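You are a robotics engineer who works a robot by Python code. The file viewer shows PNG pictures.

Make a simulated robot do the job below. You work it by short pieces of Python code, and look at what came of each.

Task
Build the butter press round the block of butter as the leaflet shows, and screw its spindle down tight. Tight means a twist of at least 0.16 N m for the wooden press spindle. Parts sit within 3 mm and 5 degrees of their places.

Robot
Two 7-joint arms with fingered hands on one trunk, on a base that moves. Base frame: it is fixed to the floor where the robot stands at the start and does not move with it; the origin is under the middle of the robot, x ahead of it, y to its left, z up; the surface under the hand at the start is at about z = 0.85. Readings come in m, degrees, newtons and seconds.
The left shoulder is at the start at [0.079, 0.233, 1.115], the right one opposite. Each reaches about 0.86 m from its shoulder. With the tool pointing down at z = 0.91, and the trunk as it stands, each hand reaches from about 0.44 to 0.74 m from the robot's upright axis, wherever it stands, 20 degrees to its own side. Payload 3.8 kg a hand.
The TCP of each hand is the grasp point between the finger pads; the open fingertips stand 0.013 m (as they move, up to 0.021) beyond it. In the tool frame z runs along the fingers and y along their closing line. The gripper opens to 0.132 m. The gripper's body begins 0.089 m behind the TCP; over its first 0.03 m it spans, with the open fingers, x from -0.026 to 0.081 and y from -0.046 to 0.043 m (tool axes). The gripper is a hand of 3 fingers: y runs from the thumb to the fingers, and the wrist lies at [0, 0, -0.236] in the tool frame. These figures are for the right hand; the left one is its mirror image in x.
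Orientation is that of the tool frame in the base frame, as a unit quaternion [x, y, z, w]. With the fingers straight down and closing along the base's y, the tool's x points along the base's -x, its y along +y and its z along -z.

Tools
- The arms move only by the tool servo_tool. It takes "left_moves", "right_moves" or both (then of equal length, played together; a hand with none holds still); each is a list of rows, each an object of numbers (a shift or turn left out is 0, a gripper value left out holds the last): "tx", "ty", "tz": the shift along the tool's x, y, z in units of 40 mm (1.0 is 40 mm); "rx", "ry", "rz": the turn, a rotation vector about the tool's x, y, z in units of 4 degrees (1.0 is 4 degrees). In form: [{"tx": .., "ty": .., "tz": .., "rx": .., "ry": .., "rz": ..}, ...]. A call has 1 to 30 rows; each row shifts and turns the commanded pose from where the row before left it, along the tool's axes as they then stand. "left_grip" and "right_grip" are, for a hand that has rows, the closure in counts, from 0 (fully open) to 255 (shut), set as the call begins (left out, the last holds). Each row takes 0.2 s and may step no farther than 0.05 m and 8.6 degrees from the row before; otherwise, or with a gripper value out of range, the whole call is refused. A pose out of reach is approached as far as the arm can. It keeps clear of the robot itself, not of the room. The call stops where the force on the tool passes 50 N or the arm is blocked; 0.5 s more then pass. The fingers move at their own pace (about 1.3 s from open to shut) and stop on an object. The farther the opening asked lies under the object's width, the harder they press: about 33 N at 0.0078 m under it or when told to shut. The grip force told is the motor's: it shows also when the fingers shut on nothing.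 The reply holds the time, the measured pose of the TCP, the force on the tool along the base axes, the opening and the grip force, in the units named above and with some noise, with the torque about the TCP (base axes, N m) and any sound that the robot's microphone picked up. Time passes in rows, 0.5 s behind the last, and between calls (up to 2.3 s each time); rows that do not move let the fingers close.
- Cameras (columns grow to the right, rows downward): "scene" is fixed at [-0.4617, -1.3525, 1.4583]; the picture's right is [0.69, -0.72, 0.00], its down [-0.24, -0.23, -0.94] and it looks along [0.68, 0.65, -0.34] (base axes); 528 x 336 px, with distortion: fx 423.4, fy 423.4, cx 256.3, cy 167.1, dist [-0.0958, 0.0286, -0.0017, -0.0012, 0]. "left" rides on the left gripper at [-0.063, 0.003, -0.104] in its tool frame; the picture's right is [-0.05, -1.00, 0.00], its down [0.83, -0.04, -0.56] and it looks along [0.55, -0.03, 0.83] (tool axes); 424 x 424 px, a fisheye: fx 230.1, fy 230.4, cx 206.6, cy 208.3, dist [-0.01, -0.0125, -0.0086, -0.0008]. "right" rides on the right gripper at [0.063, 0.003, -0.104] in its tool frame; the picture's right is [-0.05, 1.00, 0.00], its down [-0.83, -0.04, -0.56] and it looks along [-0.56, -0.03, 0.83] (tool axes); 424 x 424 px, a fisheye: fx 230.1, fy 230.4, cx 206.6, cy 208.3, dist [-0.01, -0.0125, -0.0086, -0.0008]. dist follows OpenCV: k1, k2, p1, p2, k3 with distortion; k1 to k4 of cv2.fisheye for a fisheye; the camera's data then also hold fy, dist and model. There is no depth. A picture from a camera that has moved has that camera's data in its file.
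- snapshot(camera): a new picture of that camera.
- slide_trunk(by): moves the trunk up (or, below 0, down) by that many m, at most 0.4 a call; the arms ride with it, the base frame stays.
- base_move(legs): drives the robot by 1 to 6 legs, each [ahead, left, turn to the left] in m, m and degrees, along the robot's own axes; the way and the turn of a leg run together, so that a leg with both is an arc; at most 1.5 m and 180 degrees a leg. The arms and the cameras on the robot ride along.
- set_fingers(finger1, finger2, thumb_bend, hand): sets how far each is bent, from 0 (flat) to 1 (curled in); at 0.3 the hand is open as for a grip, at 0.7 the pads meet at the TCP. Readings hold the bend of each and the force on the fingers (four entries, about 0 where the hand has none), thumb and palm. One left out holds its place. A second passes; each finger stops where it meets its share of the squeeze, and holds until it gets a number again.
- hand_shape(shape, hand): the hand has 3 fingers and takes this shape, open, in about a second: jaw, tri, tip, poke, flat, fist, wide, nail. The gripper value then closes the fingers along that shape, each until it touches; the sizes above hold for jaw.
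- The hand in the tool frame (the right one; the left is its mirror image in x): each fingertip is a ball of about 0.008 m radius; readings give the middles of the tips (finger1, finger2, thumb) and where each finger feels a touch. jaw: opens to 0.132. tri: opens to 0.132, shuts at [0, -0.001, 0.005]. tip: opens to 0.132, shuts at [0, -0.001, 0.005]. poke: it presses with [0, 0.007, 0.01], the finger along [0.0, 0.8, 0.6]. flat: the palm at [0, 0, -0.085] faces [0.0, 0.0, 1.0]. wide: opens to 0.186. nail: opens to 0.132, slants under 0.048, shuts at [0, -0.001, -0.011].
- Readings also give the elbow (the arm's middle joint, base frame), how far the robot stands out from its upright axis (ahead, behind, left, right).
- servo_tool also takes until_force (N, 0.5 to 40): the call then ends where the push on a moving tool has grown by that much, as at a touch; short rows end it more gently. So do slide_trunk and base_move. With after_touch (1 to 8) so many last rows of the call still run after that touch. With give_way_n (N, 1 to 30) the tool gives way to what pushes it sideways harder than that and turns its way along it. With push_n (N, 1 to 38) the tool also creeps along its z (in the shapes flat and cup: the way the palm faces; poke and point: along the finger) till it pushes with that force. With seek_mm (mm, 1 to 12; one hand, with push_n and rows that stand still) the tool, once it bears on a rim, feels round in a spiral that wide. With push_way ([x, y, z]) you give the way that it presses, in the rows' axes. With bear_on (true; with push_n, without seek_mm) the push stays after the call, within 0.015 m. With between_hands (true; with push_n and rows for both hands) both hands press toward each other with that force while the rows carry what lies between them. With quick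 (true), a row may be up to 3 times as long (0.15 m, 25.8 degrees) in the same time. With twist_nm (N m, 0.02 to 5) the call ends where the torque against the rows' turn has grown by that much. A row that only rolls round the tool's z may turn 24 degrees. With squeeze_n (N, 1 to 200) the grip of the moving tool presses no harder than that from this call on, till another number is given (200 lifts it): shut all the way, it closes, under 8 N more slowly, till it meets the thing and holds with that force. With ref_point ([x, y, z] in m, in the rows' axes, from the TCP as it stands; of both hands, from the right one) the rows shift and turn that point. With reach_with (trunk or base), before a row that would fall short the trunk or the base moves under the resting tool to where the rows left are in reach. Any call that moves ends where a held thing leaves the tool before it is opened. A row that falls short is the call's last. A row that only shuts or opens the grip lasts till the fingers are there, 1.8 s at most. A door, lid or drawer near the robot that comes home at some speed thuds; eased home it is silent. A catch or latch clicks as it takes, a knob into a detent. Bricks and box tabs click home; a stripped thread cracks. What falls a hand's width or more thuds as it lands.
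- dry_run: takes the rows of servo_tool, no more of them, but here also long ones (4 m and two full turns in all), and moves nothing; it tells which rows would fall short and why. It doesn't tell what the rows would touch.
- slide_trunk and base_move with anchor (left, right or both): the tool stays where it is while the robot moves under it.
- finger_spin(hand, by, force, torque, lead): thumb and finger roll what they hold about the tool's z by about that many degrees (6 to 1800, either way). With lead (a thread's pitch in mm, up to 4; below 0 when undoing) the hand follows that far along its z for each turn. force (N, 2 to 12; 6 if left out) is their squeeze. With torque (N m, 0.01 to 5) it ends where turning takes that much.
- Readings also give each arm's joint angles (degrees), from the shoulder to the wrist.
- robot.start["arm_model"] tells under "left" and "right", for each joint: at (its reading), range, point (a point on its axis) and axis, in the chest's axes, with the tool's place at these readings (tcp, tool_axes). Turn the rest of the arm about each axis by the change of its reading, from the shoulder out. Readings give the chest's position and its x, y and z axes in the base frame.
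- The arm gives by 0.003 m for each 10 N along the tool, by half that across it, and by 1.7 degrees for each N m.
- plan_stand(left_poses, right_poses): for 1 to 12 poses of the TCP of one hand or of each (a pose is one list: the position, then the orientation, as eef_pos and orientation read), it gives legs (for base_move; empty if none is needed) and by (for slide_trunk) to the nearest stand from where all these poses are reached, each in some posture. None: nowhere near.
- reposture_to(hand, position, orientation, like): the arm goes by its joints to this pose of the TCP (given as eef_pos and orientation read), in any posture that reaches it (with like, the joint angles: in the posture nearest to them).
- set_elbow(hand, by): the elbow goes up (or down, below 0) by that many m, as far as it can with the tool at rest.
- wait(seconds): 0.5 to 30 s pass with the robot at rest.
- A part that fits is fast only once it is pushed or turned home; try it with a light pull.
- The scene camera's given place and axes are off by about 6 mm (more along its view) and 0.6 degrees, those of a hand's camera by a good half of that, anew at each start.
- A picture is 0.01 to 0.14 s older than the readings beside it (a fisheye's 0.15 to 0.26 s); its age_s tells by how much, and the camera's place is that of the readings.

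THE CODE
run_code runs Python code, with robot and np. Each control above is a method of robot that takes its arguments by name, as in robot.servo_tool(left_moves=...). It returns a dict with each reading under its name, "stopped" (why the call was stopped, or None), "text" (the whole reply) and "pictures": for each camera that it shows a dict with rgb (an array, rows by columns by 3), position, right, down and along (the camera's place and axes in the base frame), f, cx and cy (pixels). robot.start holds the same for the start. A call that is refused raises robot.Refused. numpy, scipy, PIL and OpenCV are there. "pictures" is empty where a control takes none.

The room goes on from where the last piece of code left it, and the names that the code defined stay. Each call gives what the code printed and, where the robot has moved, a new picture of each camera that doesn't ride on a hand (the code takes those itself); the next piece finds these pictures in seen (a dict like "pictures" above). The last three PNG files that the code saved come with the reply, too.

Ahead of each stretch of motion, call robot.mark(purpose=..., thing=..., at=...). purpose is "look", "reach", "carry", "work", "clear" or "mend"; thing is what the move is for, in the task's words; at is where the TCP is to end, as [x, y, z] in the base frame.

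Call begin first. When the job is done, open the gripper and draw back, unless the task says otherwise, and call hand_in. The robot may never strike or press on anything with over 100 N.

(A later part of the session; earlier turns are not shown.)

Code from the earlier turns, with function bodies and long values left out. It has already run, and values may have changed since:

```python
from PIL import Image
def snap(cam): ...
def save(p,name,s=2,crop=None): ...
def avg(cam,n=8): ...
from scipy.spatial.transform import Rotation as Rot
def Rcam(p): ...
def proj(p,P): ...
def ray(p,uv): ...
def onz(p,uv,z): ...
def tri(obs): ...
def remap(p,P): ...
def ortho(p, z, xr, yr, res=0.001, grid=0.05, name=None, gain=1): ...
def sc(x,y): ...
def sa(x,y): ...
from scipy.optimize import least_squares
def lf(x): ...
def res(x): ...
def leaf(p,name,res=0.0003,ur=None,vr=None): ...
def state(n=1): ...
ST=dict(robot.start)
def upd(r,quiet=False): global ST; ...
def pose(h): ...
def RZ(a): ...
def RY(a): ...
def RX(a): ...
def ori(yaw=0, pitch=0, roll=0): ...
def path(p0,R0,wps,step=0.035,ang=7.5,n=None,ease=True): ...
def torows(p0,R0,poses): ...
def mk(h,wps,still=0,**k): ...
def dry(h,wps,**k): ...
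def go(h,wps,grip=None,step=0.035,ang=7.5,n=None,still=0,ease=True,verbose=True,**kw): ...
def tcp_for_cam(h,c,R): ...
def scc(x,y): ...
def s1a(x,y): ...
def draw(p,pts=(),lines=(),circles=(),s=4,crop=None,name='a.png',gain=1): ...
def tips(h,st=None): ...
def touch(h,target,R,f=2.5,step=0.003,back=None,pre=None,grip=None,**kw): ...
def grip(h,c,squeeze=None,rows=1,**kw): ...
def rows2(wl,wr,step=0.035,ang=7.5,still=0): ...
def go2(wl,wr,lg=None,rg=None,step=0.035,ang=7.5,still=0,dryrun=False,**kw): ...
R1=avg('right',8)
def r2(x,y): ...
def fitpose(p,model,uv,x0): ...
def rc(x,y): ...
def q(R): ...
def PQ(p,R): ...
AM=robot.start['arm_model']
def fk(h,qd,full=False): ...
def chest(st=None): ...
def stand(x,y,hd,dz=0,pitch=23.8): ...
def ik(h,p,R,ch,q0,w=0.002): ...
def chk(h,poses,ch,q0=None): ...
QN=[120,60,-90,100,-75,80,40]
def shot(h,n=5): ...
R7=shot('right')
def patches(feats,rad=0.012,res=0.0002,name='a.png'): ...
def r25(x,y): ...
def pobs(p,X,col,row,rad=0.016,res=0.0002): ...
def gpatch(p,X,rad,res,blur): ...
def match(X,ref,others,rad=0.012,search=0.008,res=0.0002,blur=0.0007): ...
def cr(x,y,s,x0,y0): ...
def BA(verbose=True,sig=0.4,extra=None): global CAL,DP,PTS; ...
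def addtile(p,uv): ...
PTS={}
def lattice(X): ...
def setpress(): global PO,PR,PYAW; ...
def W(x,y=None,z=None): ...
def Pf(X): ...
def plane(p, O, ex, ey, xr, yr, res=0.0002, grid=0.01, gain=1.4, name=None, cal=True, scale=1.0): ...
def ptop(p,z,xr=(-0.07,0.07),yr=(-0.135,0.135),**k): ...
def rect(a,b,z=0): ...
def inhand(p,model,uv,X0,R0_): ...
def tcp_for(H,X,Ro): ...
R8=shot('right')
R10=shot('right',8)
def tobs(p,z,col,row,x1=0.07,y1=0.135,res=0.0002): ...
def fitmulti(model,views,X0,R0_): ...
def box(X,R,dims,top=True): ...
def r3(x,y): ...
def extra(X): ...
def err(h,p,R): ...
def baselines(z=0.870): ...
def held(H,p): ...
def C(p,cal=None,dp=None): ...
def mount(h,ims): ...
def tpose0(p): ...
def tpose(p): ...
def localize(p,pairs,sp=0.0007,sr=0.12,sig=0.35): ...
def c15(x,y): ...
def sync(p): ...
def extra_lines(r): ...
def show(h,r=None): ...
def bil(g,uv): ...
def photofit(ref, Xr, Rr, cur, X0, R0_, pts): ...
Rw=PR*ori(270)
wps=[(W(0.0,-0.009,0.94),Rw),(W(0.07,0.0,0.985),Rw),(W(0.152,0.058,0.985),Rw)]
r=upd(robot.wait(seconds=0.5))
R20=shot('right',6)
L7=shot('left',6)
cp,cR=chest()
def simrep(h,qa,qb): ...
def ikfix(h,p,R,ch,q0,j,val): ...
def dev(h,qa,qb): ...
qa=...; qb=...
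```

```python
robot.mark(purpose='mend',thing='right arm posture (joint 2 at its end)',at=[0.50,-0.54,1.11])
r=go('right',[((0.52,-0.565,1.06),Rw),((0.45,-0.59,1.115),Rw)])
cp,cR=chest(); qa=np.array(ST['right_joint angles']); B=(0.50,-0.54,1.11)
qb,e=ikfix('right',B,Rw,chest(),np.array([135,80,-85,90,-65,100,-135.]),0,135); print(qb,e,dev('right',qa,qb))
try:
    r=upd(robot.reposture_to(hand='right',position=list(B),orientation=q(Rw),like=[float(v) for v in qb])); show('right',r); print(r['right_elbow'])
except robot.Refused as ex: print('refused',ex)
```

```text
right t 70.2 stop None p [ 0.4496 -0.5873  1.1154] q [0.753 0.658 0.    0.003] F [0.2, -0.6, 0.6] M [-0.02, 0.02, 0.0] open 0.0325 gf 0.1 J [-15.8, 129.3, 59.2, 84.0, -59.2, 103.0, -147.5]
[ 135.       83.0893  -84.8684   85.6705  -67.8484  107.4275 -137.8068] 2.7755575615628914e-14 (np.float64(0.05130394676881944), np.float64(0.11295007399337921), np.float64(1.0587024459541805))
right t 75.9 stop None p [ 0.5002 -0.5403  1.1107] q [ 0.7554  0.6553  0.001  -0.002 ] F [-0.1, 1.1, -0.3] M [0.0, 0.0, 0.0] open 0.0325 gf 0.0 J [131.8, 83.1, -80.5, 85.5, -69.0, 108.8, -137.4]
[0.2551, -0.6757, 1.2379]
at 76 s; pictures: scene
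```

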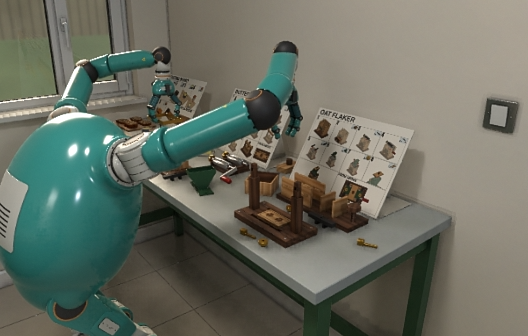

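```python
robot.mark(purpose='reach',thing='first long wall',at=[float(v) for v in W(0.152,0.058,0.925)])
r=upd(robot.base_move(legs=[[-0.012,-0.245,0]],anchor='right')); show('right',r); show('left',r); print(r['robot x, y, heading'],r['right_elbow'])
localize(R20,[(PTS['BL'],rc(254,256)),(PTS['BR'],rc(352,659)),(PTS['nut2'],rc(408,390)),(PTS['bar'],rc(458,637)),(PTS['nutb'],rc(128,599))])
def c8(x,y): return cr(x,y,8,0,40)
def c7(x,y): return cr(x,y,8,0,20)
print(Pf(tri([(C(R20),rc(556,567)),(C(R10),c8(373,972)),(C(R7),c7(452,1085))])[0]))
print(Pf(tri([(C(R20),rc(765,141)),(C(R10),c8(440,1735))])[0]))
print(Pf(tri([(C(R20),rc(734,137)),(C(R10),c8(470,1748))])[0]))
ptop(R20,0.93,xr=(0.12,0.26),yr=(-0.03,0.16),res=0.000125,name='a.png',grid=0.01)
```

```text
right t 81.2 stop None p [ 0.4989 -0.5347  1.1098] q [ 0.7563  0.6542  0.     -0.002 ] F [-0.4, 0.2, 0.2] M [-0.01, -0.03, -0.03] open 0.0325 gf 0.0 J [136.2, 52.3, -79.1, 79.5, -65.1, 103.1, -111.8]
left t 81.2 stop None p [ 0.4561 -0.194   1.0705] q [-0.658  0.753  0.003 -0.002] F [0.3, 0.3, -1.2] M [-0.02, 0.01, 0.02] open 0.0753 gf 17.9 J [135.9, 80.4, -88.0, 101.4, -63.9, 98.2, 42.9]
[-0.0155, -0.4389, -0.3] [0.333, -0.7695, 1.2666]
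localize [ 0.13 -0.58  0.26] [ 0.06 -0.04 -0.13] res [ 0.4  0.2  0.4 -0.6 -0.4 -0.2  0.  -0.2 -0.7  1. ]
[0.1596 0.0004 0.9282]
[0.2207 0.1397 0.9261]
[0.2107 0.1392 0.9277]
at 81 s; pictures: scene, a.png
```

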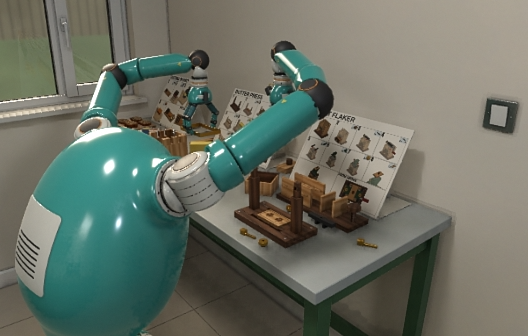

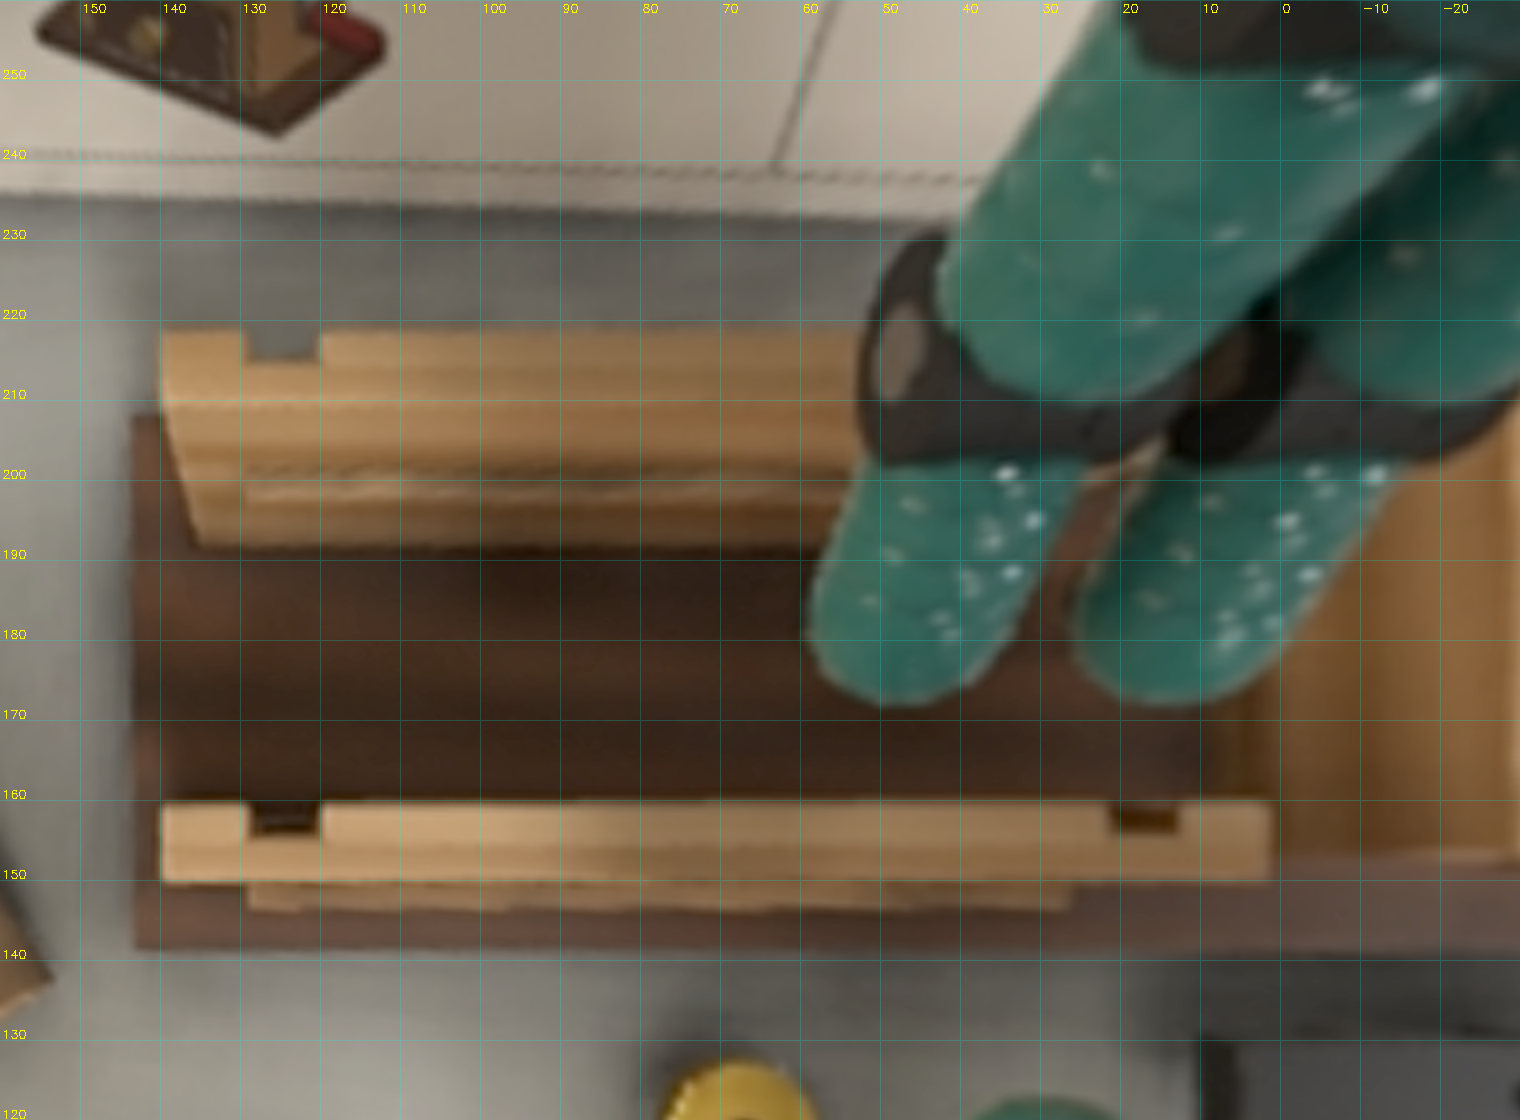

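```python
def toolpt(p,uv,x):
    tp,tR=tpose(p); c=C(p); o=tR.inv().apply(c['position']-tp); d=tR.inv().apply(ray(c,uv)); return o+d*(x-o[0])/d[0]
for nm,p,pts in [('0.0325',R20,[(733,440),(864,539),(326,517),(186,622)]),('0.0766',R1,[(824,452),(927,555),(252,524),(138,634)]),('0.017',R8,[(676,437),(811,534),(386,515),(232,607)])]:
    print(nm,p['st']['right_fingertips'])
    for uv,x in zip(pts,(0.0215,0.0225,0.0105,0.0115)): print('  ',toolpt(p,rc(*uv),x))
# rack height and ledge
def onw(p,uv,w):
    c=C(p); o=Pf(c['position']); d=PR.inv().apply(ray(c,uv)); return o+d*(w-o[0])/d[0]
def onu(p,uv,u):
    c=C(p); o=Pf(c['position']); d=PR.inv().apply(ray(c,uv)); return o+d*(u-o[1])/d[1]
plane(R10,W(0.150,0,0.85),[0,0,1],PR.apply([0,1,0]),(-0.005,0.09),(-0.02,0.16),res=0.000125,grid=0.005,name='a.png')
```

```text
0.0325 [[0.0127, 0.025, 0.0053], [-0.0123, 0.0238, 0.0052], [0.0001, -0.0252, 0.0038]]
   [ 0.0215  0.0383 -0.013 ]
   [ 0.0225  0.0473 -0.0447]
   [ 0.0105 -0.0341 -0.0153]
   [ 0.0115 -0.0495 -0.0444]
0.0766 [[0.0115, 0.0461, 0.0054], [-0.0123, 0.0463, 0.0052], [-0.0002, -0.048, 0.004]]
   [ 0.0215  0.0544 -0.0177]
   [ 0.0225  0.0561 -0.0492]
   [ 0.0105 -0.049  -0.0165]
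   [ 0.0115 -0.0578 -0.0476]
0.017 [[0.0122, 0.0177, 0.0061], [-0.0116, 0.0169, 0.0053], [0.0001, -0.0173, 0.004]]
   [ 0.0215  0.0282 -0.0116]
   [ 0.0225  0.0395 -0.0429]
   [ 0.0105 -0.0227 -0.0155]
   [ 0.0115 -0.0425 -0.0408]
at 81 s; pictures: a.png
```

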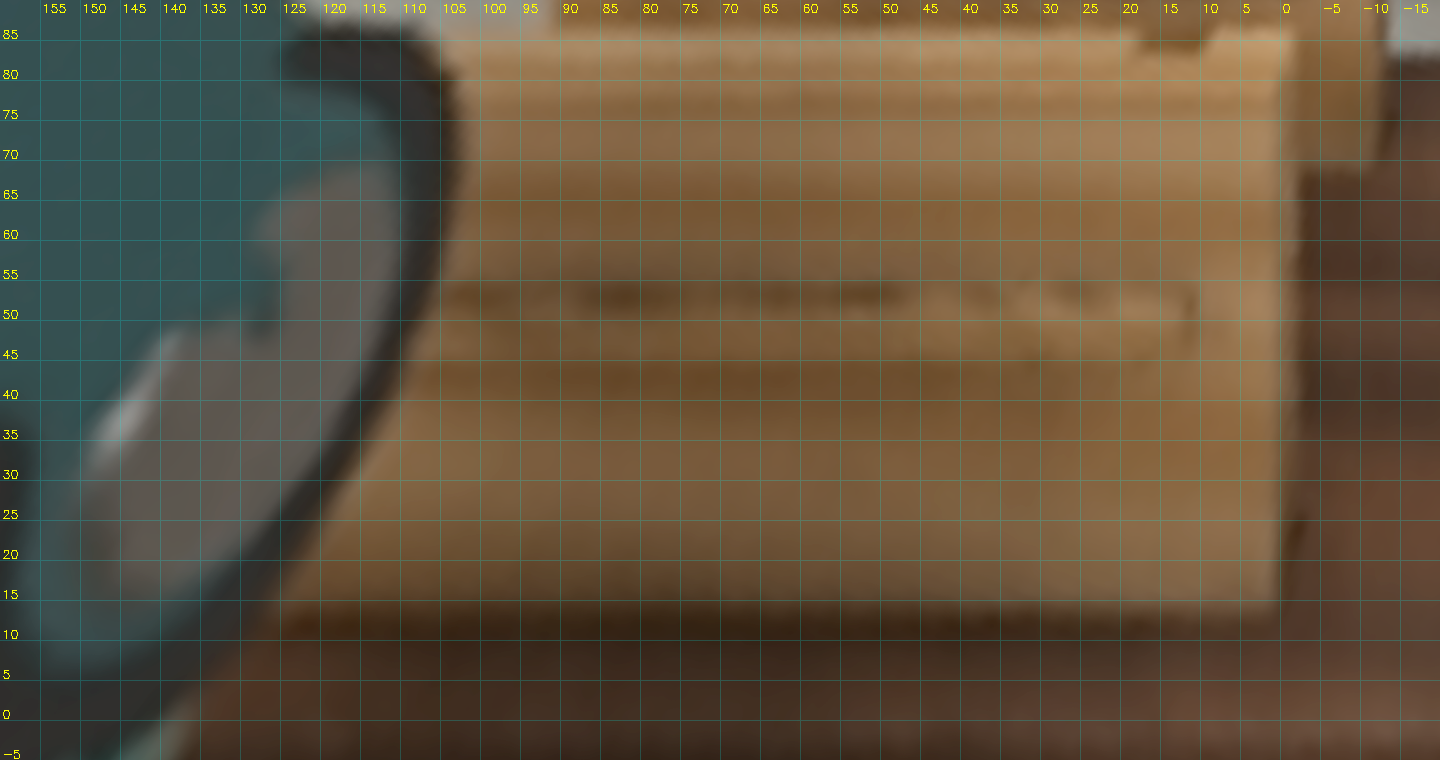

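```python
pg=W(0.1552,0.060,0.9195)
r=go('right',[(W(0.150,0.060,1.0),Rw),(W(0.155,0.060,0.96),Rw),(pg,Rw)],step=0.028,still=3); err('right',pg,Rw)
R21=shot('right',6); R21['name']='R21'
ptop(R21,0.928,xr=(0.12,0.20),yr=(-0.03,0.16),res=0.000125,name='a.png',grid=0.01); save(R21,'b.png',2.5)
print(Pf(tips('right')))
```

```text
right t 83.6 stop None p [ 0.5633 -0.5527  0.9211] q [ 0.7539  0.6569  0.001  -0.002 ] F [0.1, -1.2, 0.0] M [-0.05, -0.02, 0.0] open 0.0325 gf 0.0 J [118.1, 48.9, -84.7, 77.9, -77.7, 86.0, -118.5]
  err mm (press axes) [-0.6 -0.3  1.6] deg [0.24 0.1  0.06]
[[0.1795 0.0725 0.9158]
 [0.1784 0.0475 0.9158]
 [0.1293 0.0593 0.9175]]
at 84 s; pictures: scene, a.png, b.png
```

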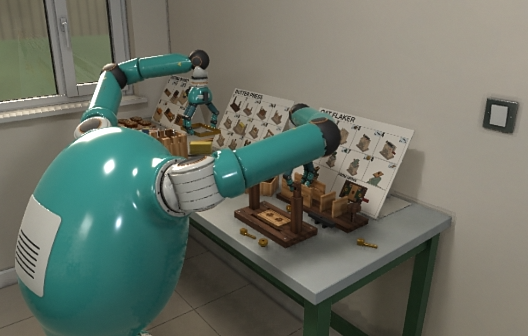

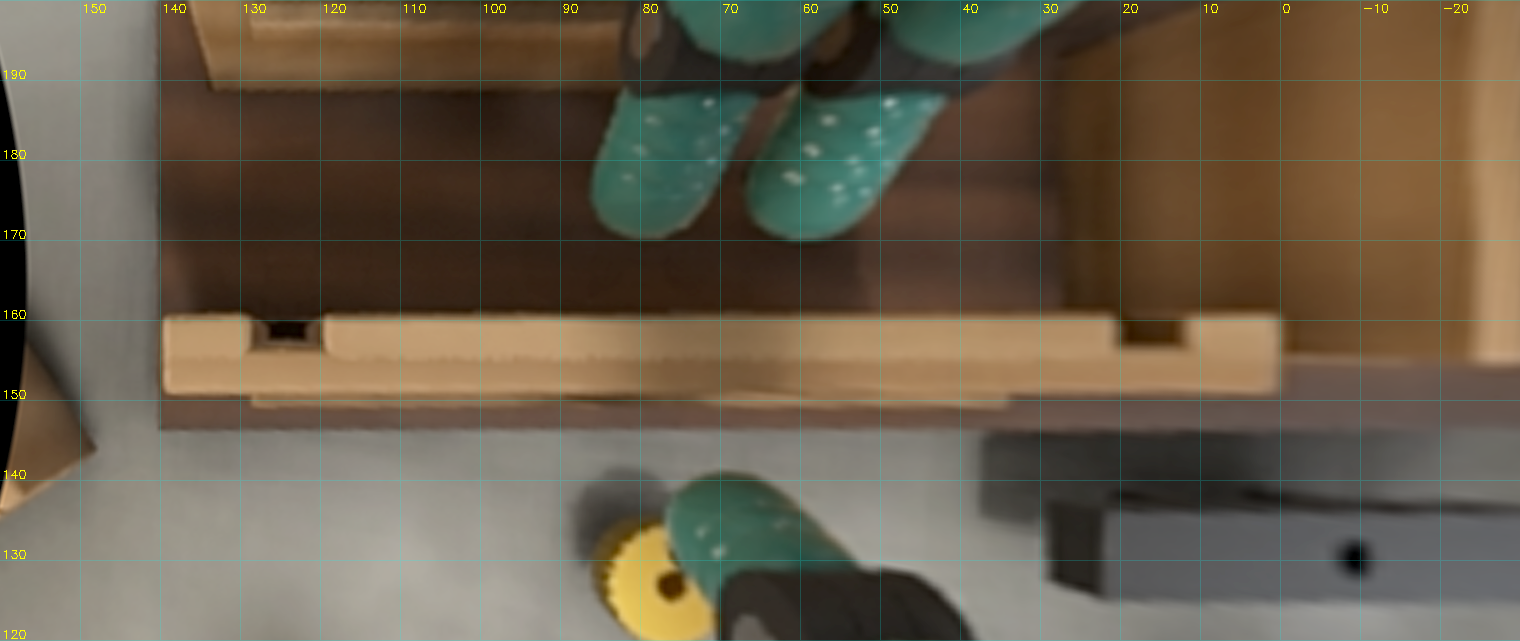

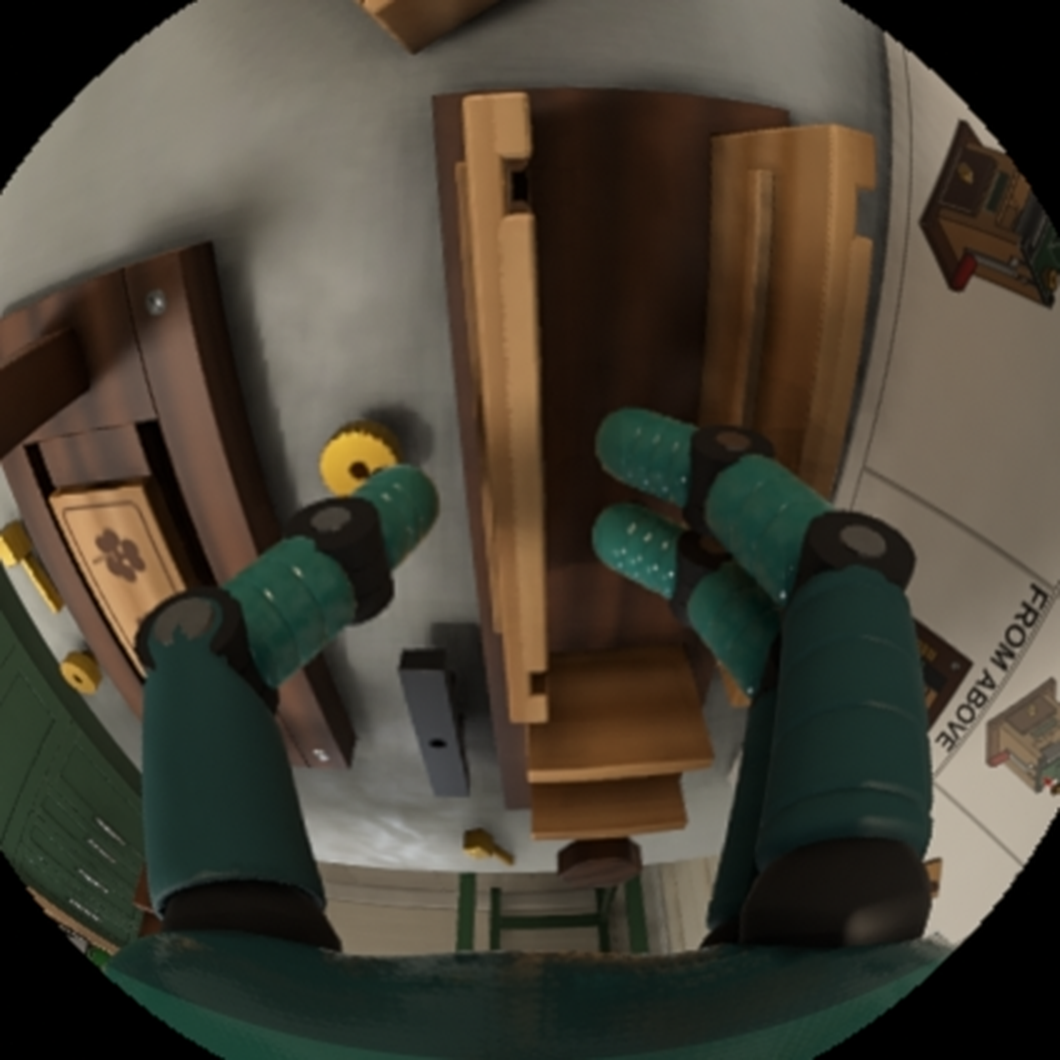

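```python
r=upd(robot.servo_tool(right_moves=[{'tz':0.0015/0.04},{'tz':0.0},{'tz':0.0},{'tz':0.0}],right_grip=255,squeeze_n=25)); show('right',r); print(r['right_fingertips'],r.get('right_touch'),r.get('right_mean force'))
R22=shot('right',6); R22['name']='R22'
robot.mark(purpose='carry',thing='first long wall',at=[float(v) for v in W(0.033,0.01,0.926)])
p,R=pose('right')
r=go('right',[(p+[0,0,0.03],R)],step=0.008,until_force=10,still=3); print(r['right_fingertips'],r.get('right_touch'),r.get('right_mean force'))
R23=shot('right',6); R23['name']='R23'
a=np.hstack([np.array(Image.fromarray(x['rgb'].astype(np.uint8)).crop((150,20,270,310)).resize((600,1450),Image.BICUBIC)) for x in (R22,R23)]); Image.fromarray(a).save('a.png')
```

```text
right t 84.9 stop None p [ 0.5644 -0.5525  0.9204] q [ 0.7539  0.6569  0.001  -0.002 ] F [0.2, -1.1, 1.4] M [0.02, 0.0, -0.03] open 0.003 gf 12.2 J [117.9, 48.9, -84.7, 77.7, -77.8, 85.9, -118.7]
[[0.0121, 0.0127, 0.0064], [-0.0129, 0.0124, 0.0066], [0.0, -0.0121, 0.0054]] [[0.012, 0.0047, 0.0071], [-0.0123, 0.0048, 0.0055], [0.0004, -0.0049, 0.0051]] [0.15, -0.01, 0.03]
right t 86.9 stop None p [ 0.5647 -0.5524  0.9469] q [ 0.7539  0.6569  0.     -0.003 ] F [0.6, -0.5, -0.7] M [-0.03, 0.0, 0.01] open 0.0053 gf 24.7 J [120.1, 49.2, -83.5, 76.6, -76.5, 88.8, -119.2]
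[[0.0121, 0.0105, 0.0052], [-0.0119, 0.0115, 0.005], [0.0002, -0.0095, 0.0037]] [[0.012, 0.0051, 0.0053], [-0.0119, 0.0049, 0.0052], [0.0005, -0.0052, 0.0033]] [0.02, 0.11, -0.37]
at 87 s; pictures: scene, a.png
```

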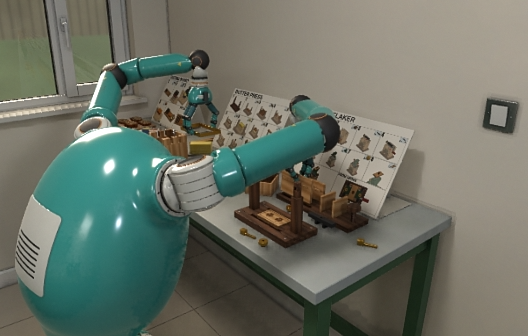

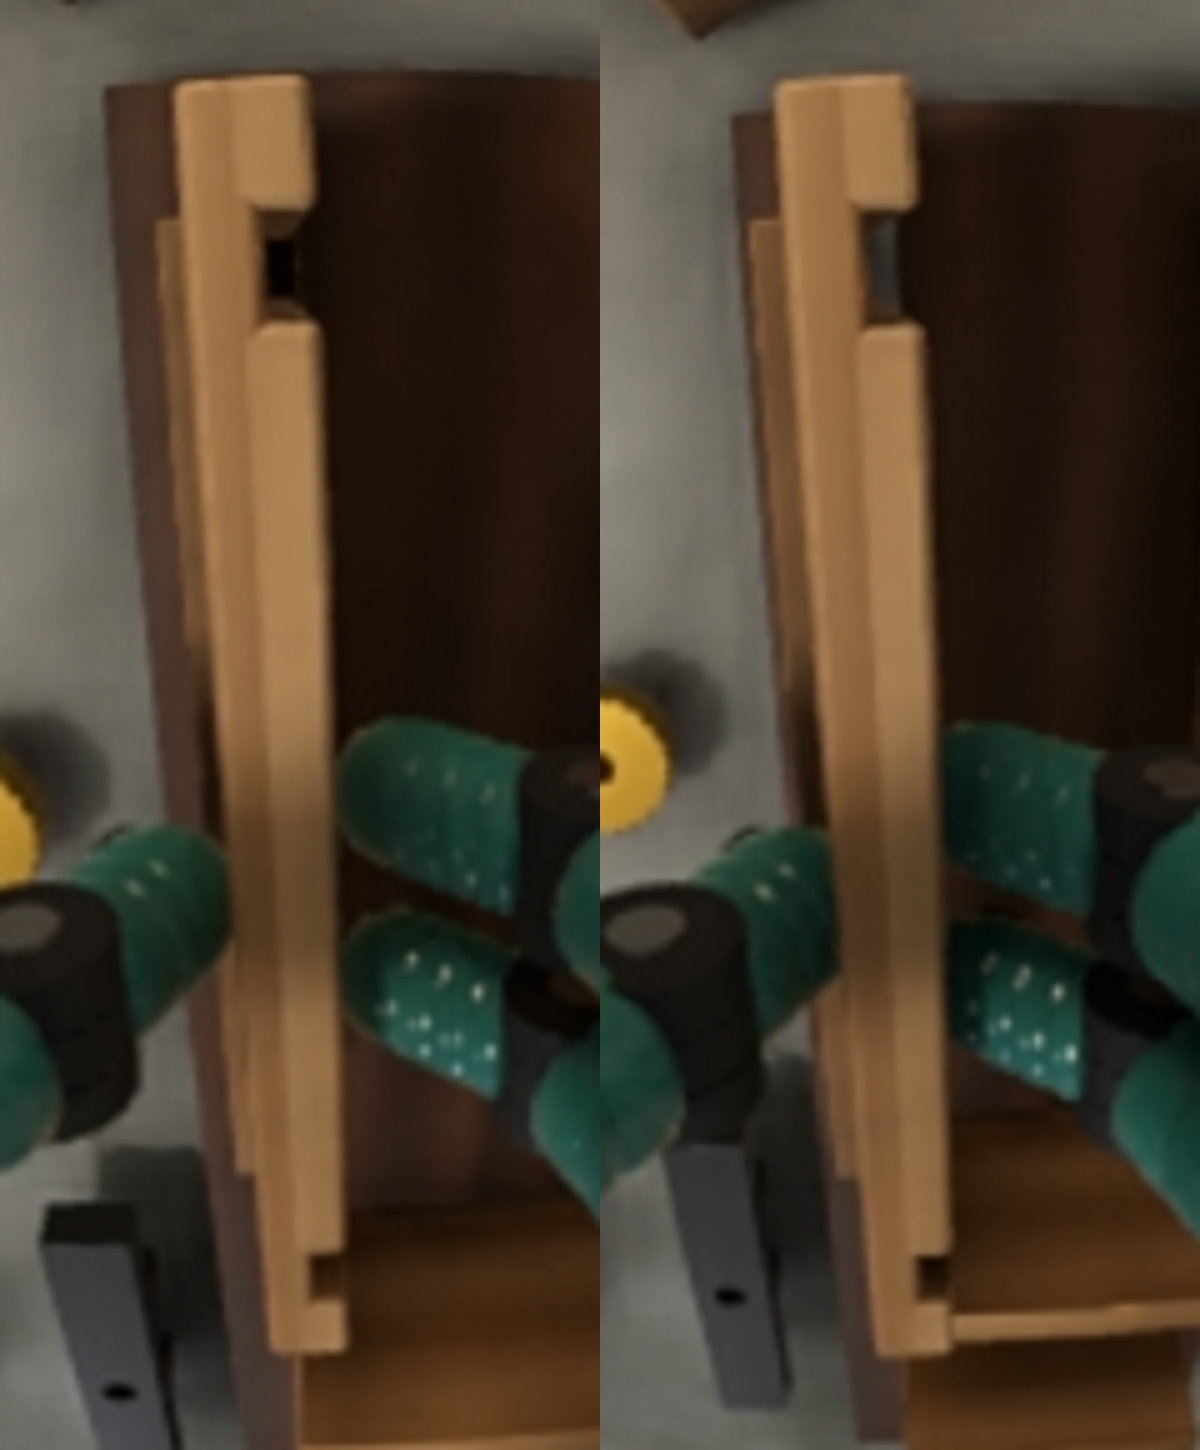

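```python
a=np.hstack([np.array(Image.fromarray((255*(x['rgb']/255)**(1/1.8)).astype(np.uint8)).crop((175,30,225,100)).resize((700,980),Image.BICUBIC)) for x in (R22,R23)]); Image.fromarray(a).save('a.png')
for x in (R22,R23):
    g=x['rgb'].mean(2); print(np.round(g[69:74,178:216].mean(0)).astype(int)); print(np.round(g[84:90,178:216].mean(0)).astype(int))
```

```text
[ 54  52  54  69  88  87  82  80  91 114 126 126 121 118 117 115 114 113
 111 110 109 103  91  75  50  17   3   3   3   3   8  19  14  12  12  13
  14  16]
[ 57  58  57  57  65  78  83  79  79  92 111 125 127 119 116 114 113 112
 111 109 108 111 109 107 111 118 121 121 120 120 120 121 123 112  91  63
  33  16]
[ 62  59  80  86  82  80  78  77  86 108 125 130 122 117 115 114 113 111
 110 109 108 108  99  77  56  43  37  39  44  46  42  26  17  16  16  17
  18  18]
[ 92  67  61  82  87  79  77  76  74  81 102 122 128 118 114 113 112 111
 110 109 106 105 104 102  99 101 103 104 106 107 109 112 114 114 102  79
  54  27]
at 87 s; pictures: a.png
```

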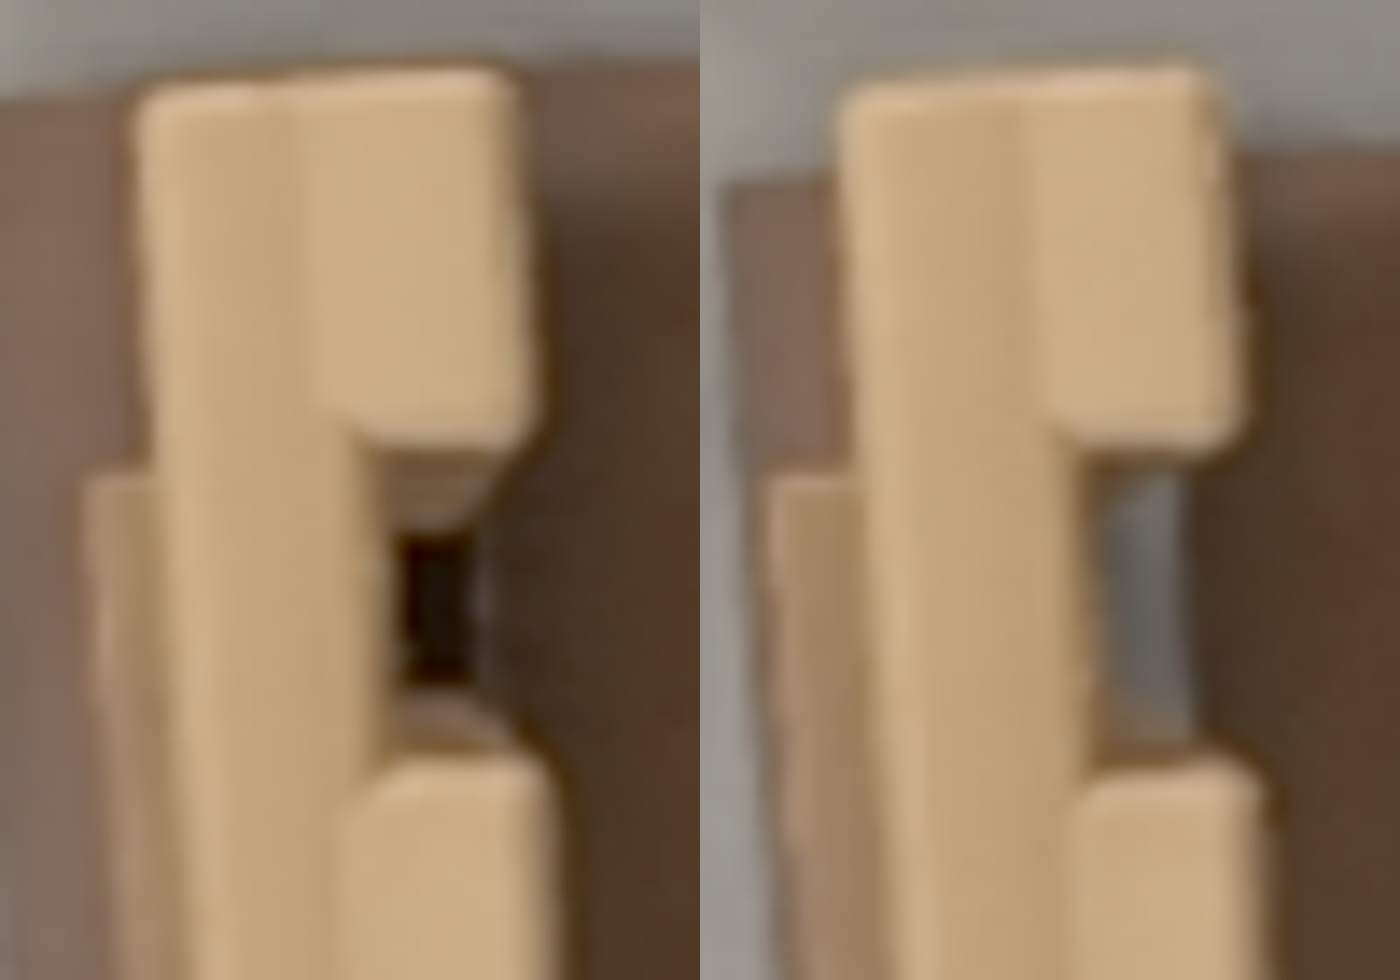

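```python
from scipy.ndimage import map_coordinates
def edges(p,segs,X,R,rng=2.0,sp=0.002):
    c=C(p); img=np.log(np.asarray(p['rgb'],float)+10); out=[]
    for si,sg in enumerate(segs):
        a,b=np.array(sg[0],float),np.array(sg[1],float); n=max(2,int(np.linalg.norm(b-a)/sp)+1); P=np.linspace(a,b,n); d=(b-a)/np.linalg.norm(b-a)
        uv=proj(c,R.apply(P)+X); t=proj(c,R.apply(P+d*1e-4)+X)-uv; t/=np.linalg.norm(t,axis=1)[:,None]; nn=np.stack([-t[:,1],t[:,0]],1)
        s=np.arange(-rng-1.0,rng+1.01,0.1)
        for k in range(n):
            Q=uv[k]+s[:,None,None]*nn[k]+np.array([-1,0,1])[None,:,None]*t[k]
            prof=np.stack([map_coordinates(np.asarray(p['rgb'],float)[...,ch],[Q[...,1],Q[...,0]],order=1,mode='nearest').mean(1) for ch in range(3)],1)
            g=np.linalg.norm(prof[20:]-prof[:-20],axis=1); ss=s[10:-10]; i=int(np.argmax(g))
            if g[i]<12 or i==0 or i==len(g)-1: continue
            w=np.clip(g-0.6*g[i],0,None)*(np.abs(ss-ss[i])<1.3); s0=(w*ss).sum()/w.sum()
            out.append((si,P[k],uv[k]+s0*nn[k],nn[k],s0,g[i]))
    return out
def edgefit(views,X,R,prior=(0.003,0.003,0.003,3,3,3),rng=2.0,it=3,verbose=True,sp=0.002):
    # views: [(picture,segments)]; prior sigmas in the object's axes (m, deg)
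    X0,R0_=np.array(X),R; sg=np.r_[prior[:3],np.radians(prior[3:])]; x=np.zeros(6)
    for k in range(it):
        Xc,Rc=X0+R0_.apply(x[:3]),R0_*Rot.from_rotvec(x[3:])
        E=[(C(p),edges(p,segs,Xc,Rc,rng if k<it-1 else min(rng,1.5),sp)) for p,segs in views]
        def f(x,raw=False):
            Xc,Rc=X0+R0_.apply(x[:3]),R0_*Rot.from_rotvec(x[3:]); o=[]
            for c,e in E:
                if e: o.append(((proj(c,Rc.apply(np.array([a[1] for a in e]))+Xc)-np.array([a[2] for a in e]))*np.array([a[3] for a in e])).sum(1))
            return o if raw else np.r_[np.concatenate(o)/0.5,x/sg]
        x=least_squares(f,x,x_scale=[.001]*3+[.01]*3,loss='soft_l1').x
    if verbose:
        for (c,e),rs in zip([a for a in E if a[1]],f(x,True)):
            ids=np.array([a[0] for a in e]); print('  edge res',{int(i):(int((ids==i).sum()),round(float(np.median(rs[ids==i])),2)) for i in np.unique(ids)})
    return X0+R0_.apply(x[:3]),R0_*Rot.from_rotvec(x[3:])
def pp(X,R,tag=''): print(tag,'press mm',np.round(Pf(X)*1e3,2),'deg',np.round((PR.inv()*R).as_euler('xyz',degrees=True),2))
def wallsegs(sgn=1,lx=-0.009,L=0.0698,t=0.005):
    # sgn=+1: camera at the wall's +y end
    S=[((-t,-0.066,0),(-t,-0.025,0)),((-t,0.012,0),(-t,0.066,0)),((t,-0.046,0),(t,-0.034,0)),((t,0.015,0),(t,0.046,0)),((t,0.061,0),(t,0.068,0)),((t,-0.068,0),(t,-0.061,0)),
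       ((-0.0035,L,0),(0.0035,L,0)),((-0.0035,-L,0),(0.0035,-L,0)),((lx,0.025,-0.024),(lx,0.056,-0.024)),((lx,-0.056,-0.024),(lx,-0.04,-0.024)),((lx+0.0008,0.059,-0.024),(-0.0068,0.059,-0.024))]
    return [tuple(np.array(a)*[1,sgn,1] for a in s) for s in S]
Xw,Rw_=edgefit([(R22,wallsegs()[:8])],W(0.1555,0.070,0.928),PR,prior=(0.003,0.003,0.003,0.1,0.02,1)); pp(Xw,Rw_)
for e_ in (8,9,10): print(e_,np.median([a[4] for a in edges(R22,wallsegs(),Xw,Rw_,3) if a[0]==e_]))
draw(C(R22),lines=[Rw_.apply(np.array(s))+Xw for s in wallsegs()],s=5,crop=(150,20,270,310),name='a.png',gain=1.5)
```

```text
edge res {0: (20, 0.01), 1: (28, -0.05), 2: (6, 0.13), 3: (16, 0.05), 4: (4, -0.26), 5: (4, -0.17), 6: (4, 0.0)}
 press mm [155.63  69.66 925.13] deg [ 0.   -0.   -0.07]
8 -1.1429285228487758
9 -0.7601470796648256
10 -1.078055774039056
at 87 s; pictures: a.png
```

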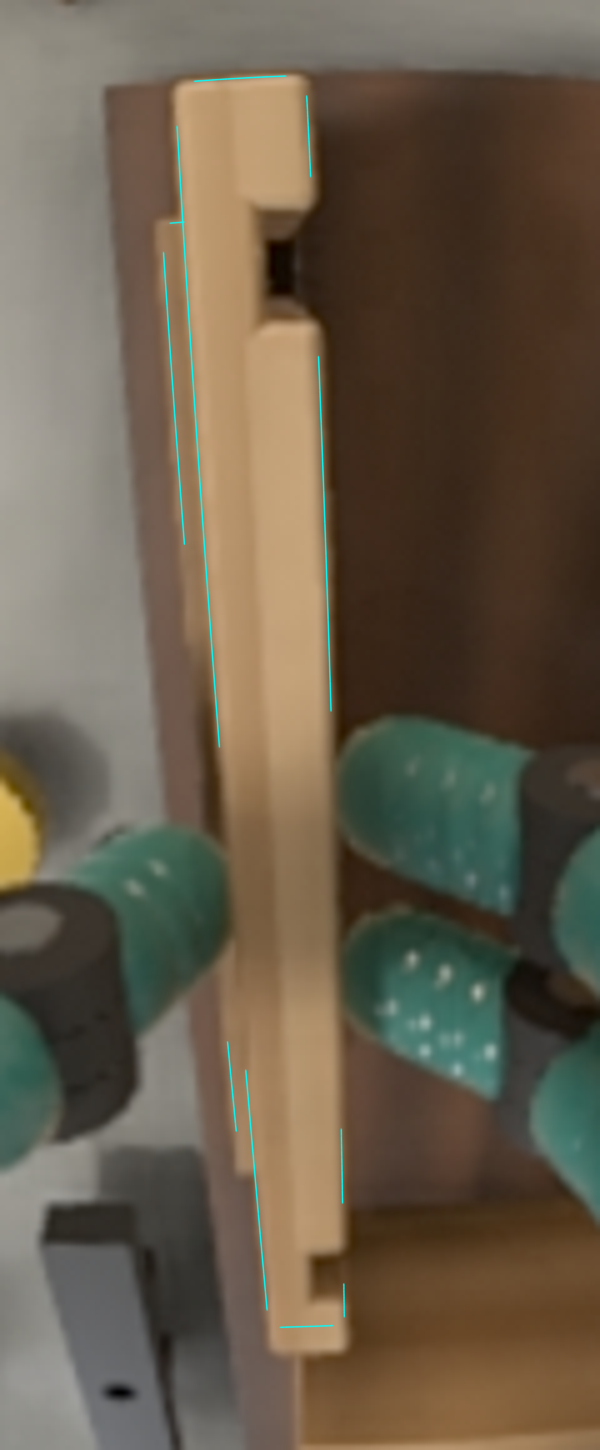

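```python
def fit2(views,X,R,prior,verbose=True):
    X,R=edgefit(views,X,R,prior,rng=6,it=2,verbose=False); return edgefit(views,X,R,prior,verbose=verbose)
Xw,Rw_=fit2([(R21,wallsegs()[:8])],W(0.1555,0.070,0.928),PR,(0.003,0.003,0.003,0.02,0.02,1)); pp(Xw,Rw_)
for lx in (-0.009,-0.0095,-0.010):
    E=edges(R21,wallsegs(lx=lx),Xw,Rw_,2.5); print(lx,[round(np.median([a[4] for a in E if a[0]==e_]),2) for e_ in (8,9,10)])
Xw0,Rw0=fit2([(R20,wallsegs()[:8])],W(0.155,0.070,0.928),PR,(0.003,0.003,0.003,0.02,0.02,1)); pp(Xw0,Rw0)
for lx in (-0.009,-0.0095,-0.010):
    E=edges(R20,wallsegs(lx=lx),Xw0,Rw0,2.5); print(lx,[round(np.median([a[4] for a in E if a[0]==e_]),2) for e_ in (8,9,10)])
for P_,dz in ((R21,0),(R22,0),(R23,0.027)):
    X,R=fit2([(P_,wallsegs(lx=-0.0096)[:10])],W(0.1555,0.070,0.928+dz),PR,(0.003,0.003,0.003,0.2,4,1)); pp(X,R,P_['name'])
draw(C(R23),lines=[R.apply(np.array(s))+X for s in wallsegs(lx=-0.0096)],s=5,crop=(150,20,270,310),name='a.png',gain=1.5)
```

```text
edge res {0: (18, -0.18), 1: (28, -0.32), 2: (6, 0.46), 3: (16, 0.61), 4: (4, 0.24), 5: (4, 0.25), 6: (4, 0.18), 7: (4, -0.83)}
 press mm [155.77  69.9  927.14] deg [-0.01 -0.    0.01]
-0.009 [np.float64(-0.1), np.float64(-0.03), np.float64(-1.98)]
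-0.0095 [np.float64(0.9), np.float64(0.71), np.float64(-1.92)]
-0.01 [np.float64(1.84), np.float64(1.45), np.float64(-1.83)]
  edge res {0: (21, -0.03), 1: (28, -0.29), 2: (6, 0.06), 3: (16, 0.41), 4: (4, 0.28), 5: (4, 0.06), 6: (4, 0.13), 7: (4, -0.19)}
 press mm [154.88  70.18 928.33] deg [-0.   0.   0.1]
-0.009 [np.float64(-0.27), np.float64(-0.09), np.float64(-1.05)]
-0.0095 [np.float64(0.39), np.float64(0.48), np.float64(-1.02)]
-0.01 [np.float64(1.06), np.float64(1.03), np.float64(-1.0)]
  edge res {0: (17, -0.16), 1: (28, -0.16), 2: (6, 0.47), 3: (16, 0.32), 4: (4, -0.33), 5: (4, 0.37), 6: (4, 0.1), 7: (4, -0.24), 8: (16, 0.05), 9: (9, -0.17)}
R21 press mm [155.72  70.47 926.15] deg [-1.62 -1.08  0.13]
  edge res {0: (20, -0.11), 1: (28, -0.19), 2: (6, 0.58), 3: (16, 0.3), 4: (4, -0.25), 5: (4, 0.39), 6: (4, 0.12), 7: (4, -0.28), 8: (16, 0.05), 9: (9, -0.26)}
R22 press mm [155.74  69.55 927.4 ] deg [-1.46 -0.3   0.04]
  edge res {0: (21, -0.16), 1: (28, -0.15), 2: (6, 0.31), 3: (16, 0.3), 4: (4, -0.31), 5: (4, 0.88), 6: (4, 0.18), 7: (4, -0.37), 8: (16, 0.03), 9: (6, -0.62)}
R23 press mm [156.91  70.55 956.01] deg [-1.11  4.09  0.15]
at 87 s; pictures: a.png
```

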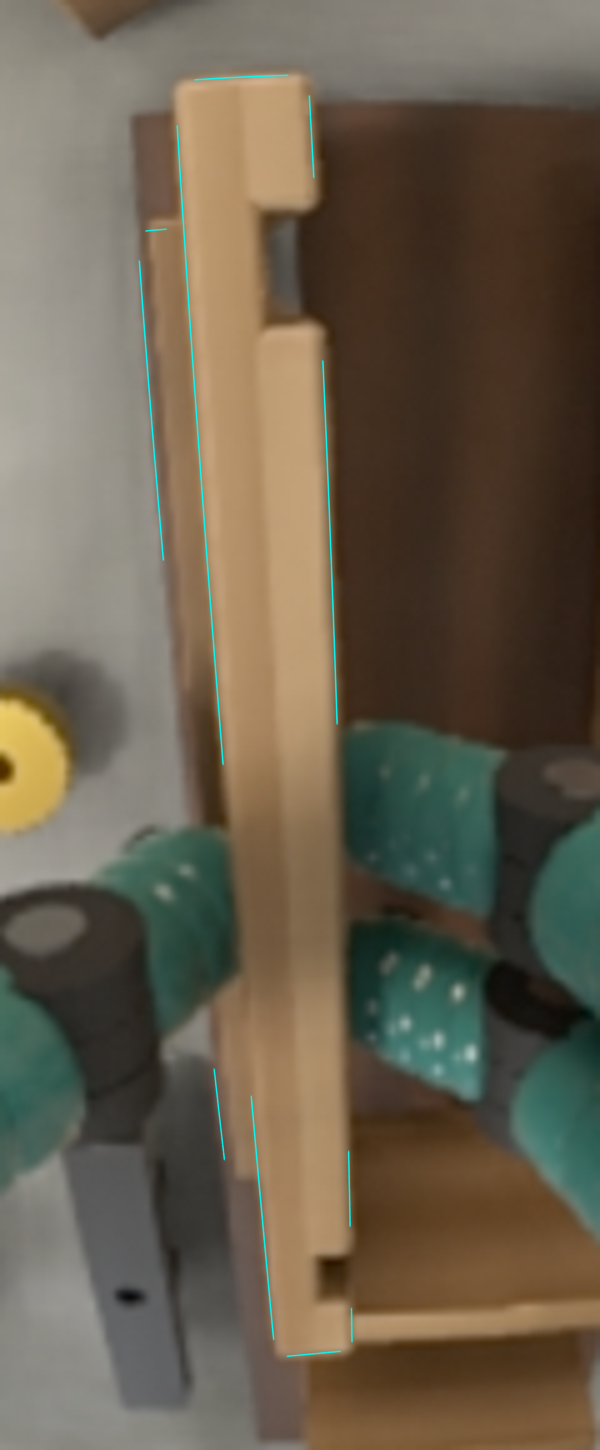

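```python
WS=wallsegs(t=0.00485)
def Hof(p,X,R):
    tp,tR=tpose(p); return tR.inv().apply(X-tp),tR.inv()*R
X,R=edgefit([(R23,WS[:8])],W(0.1566,0.070,0.9553),PR*RY(2.9),(0.003,0.003,0.003,0.02,0.02,1),rng=3); pp(X,R)
Hw=Hof(R23,X,R); print(Hw[0])
Rfar=PR*RZ(180)
p1,Rq=tcp_for(Hw,W(0.0333,0,0.870+0.078+0.02),Rfar); print(Pf(p1))
wps=[(W(0.152,0.057,1.015),PR*ori(262)),(W(0.125,0.03,1.025),PR*ori(175)),(W(0.085,0.012,1.01),PR*ori(100)),(p1+PR.apply([0.004,0,0.015]),Rq),(p1,Rq)]
dry('right',wps,ang=8.3)
```

```text
edge res {0: (21, -0.09), 1: (28, -0.09), 2: (6, -0.05), 3: (16, 0.15), 4: (4, -0.31), 5: (4, 0.67), 6: (4, 0.09), 7: (4, -0.14)}
 press mm [156.89  70.11 957.22] deg [0.01 2.9  0.14]
[ 0.0096  0.0006 -0.0094]
[0.0334 0.0096 0.9586]
25 every row is in reach
right fingertips at the last pose, as now bent (base frame): [[0.425, -0.596, 0.955], [0.427, -0.572, 0.955], [0.446, -0.587, 0.955]]
at 87 s; pictures: scene
```

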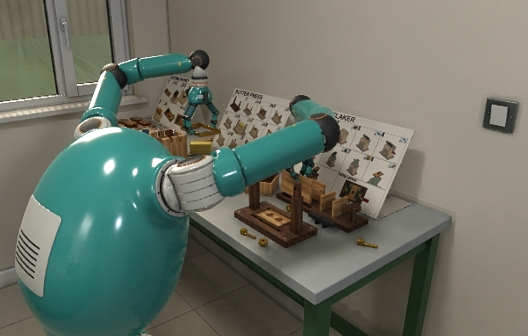

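```python
r=go('right',wps,ang=8.3,still=4); err('right',p1,Rq); print(r['right_fingertips'],r.get('right_touch'),r.get('right_mean force'))
R24=shot('right',8); R24['name']='R24'
Xh,Rh_=held(Hw,R24); pp(Xh,Rh_)
draw(C(R24),lines=baselines()+[(Rh_.apply(np.array(s))+Xh,(255,0,255)) for s in WS],s=4,crop=(100,0,380,330),name='a.png',gain=1.6)
```

```text
right t 92.8 stop None p [ 0.436  -0.5845  0.959 ] q [-0.6552  0.7552  0.016  -0.015 ] F [-0.3, -0.1, 0.0] M [0.02, -0.03, -0.01] open 0.0053 gf 25.1 J [138.0, 65.7, -104.1, 110.1, -63.9, 75.6, 72.8]
  err mm (press axes) [-0.6  1.1  0.4] deg [ 0.07 -0.45 -0.07]
[[0.0121, 0.0105, 0.0052], [-0.0112, 0.0098, 0.0047], [0.0002, -0.0095, 0.0037]] [[0.0123, 0.0047, 0.0049], [-0.0116, 0.0052, 0.0049], [-0.0001, -0.0047, 0.0044]] [-0.26, -0.05, -0.83]
 press mm [ 34.03  -0.2  966.78] deg [  0.03   0.41 179.86]
at 93 s; pictures: scene, a.png
```

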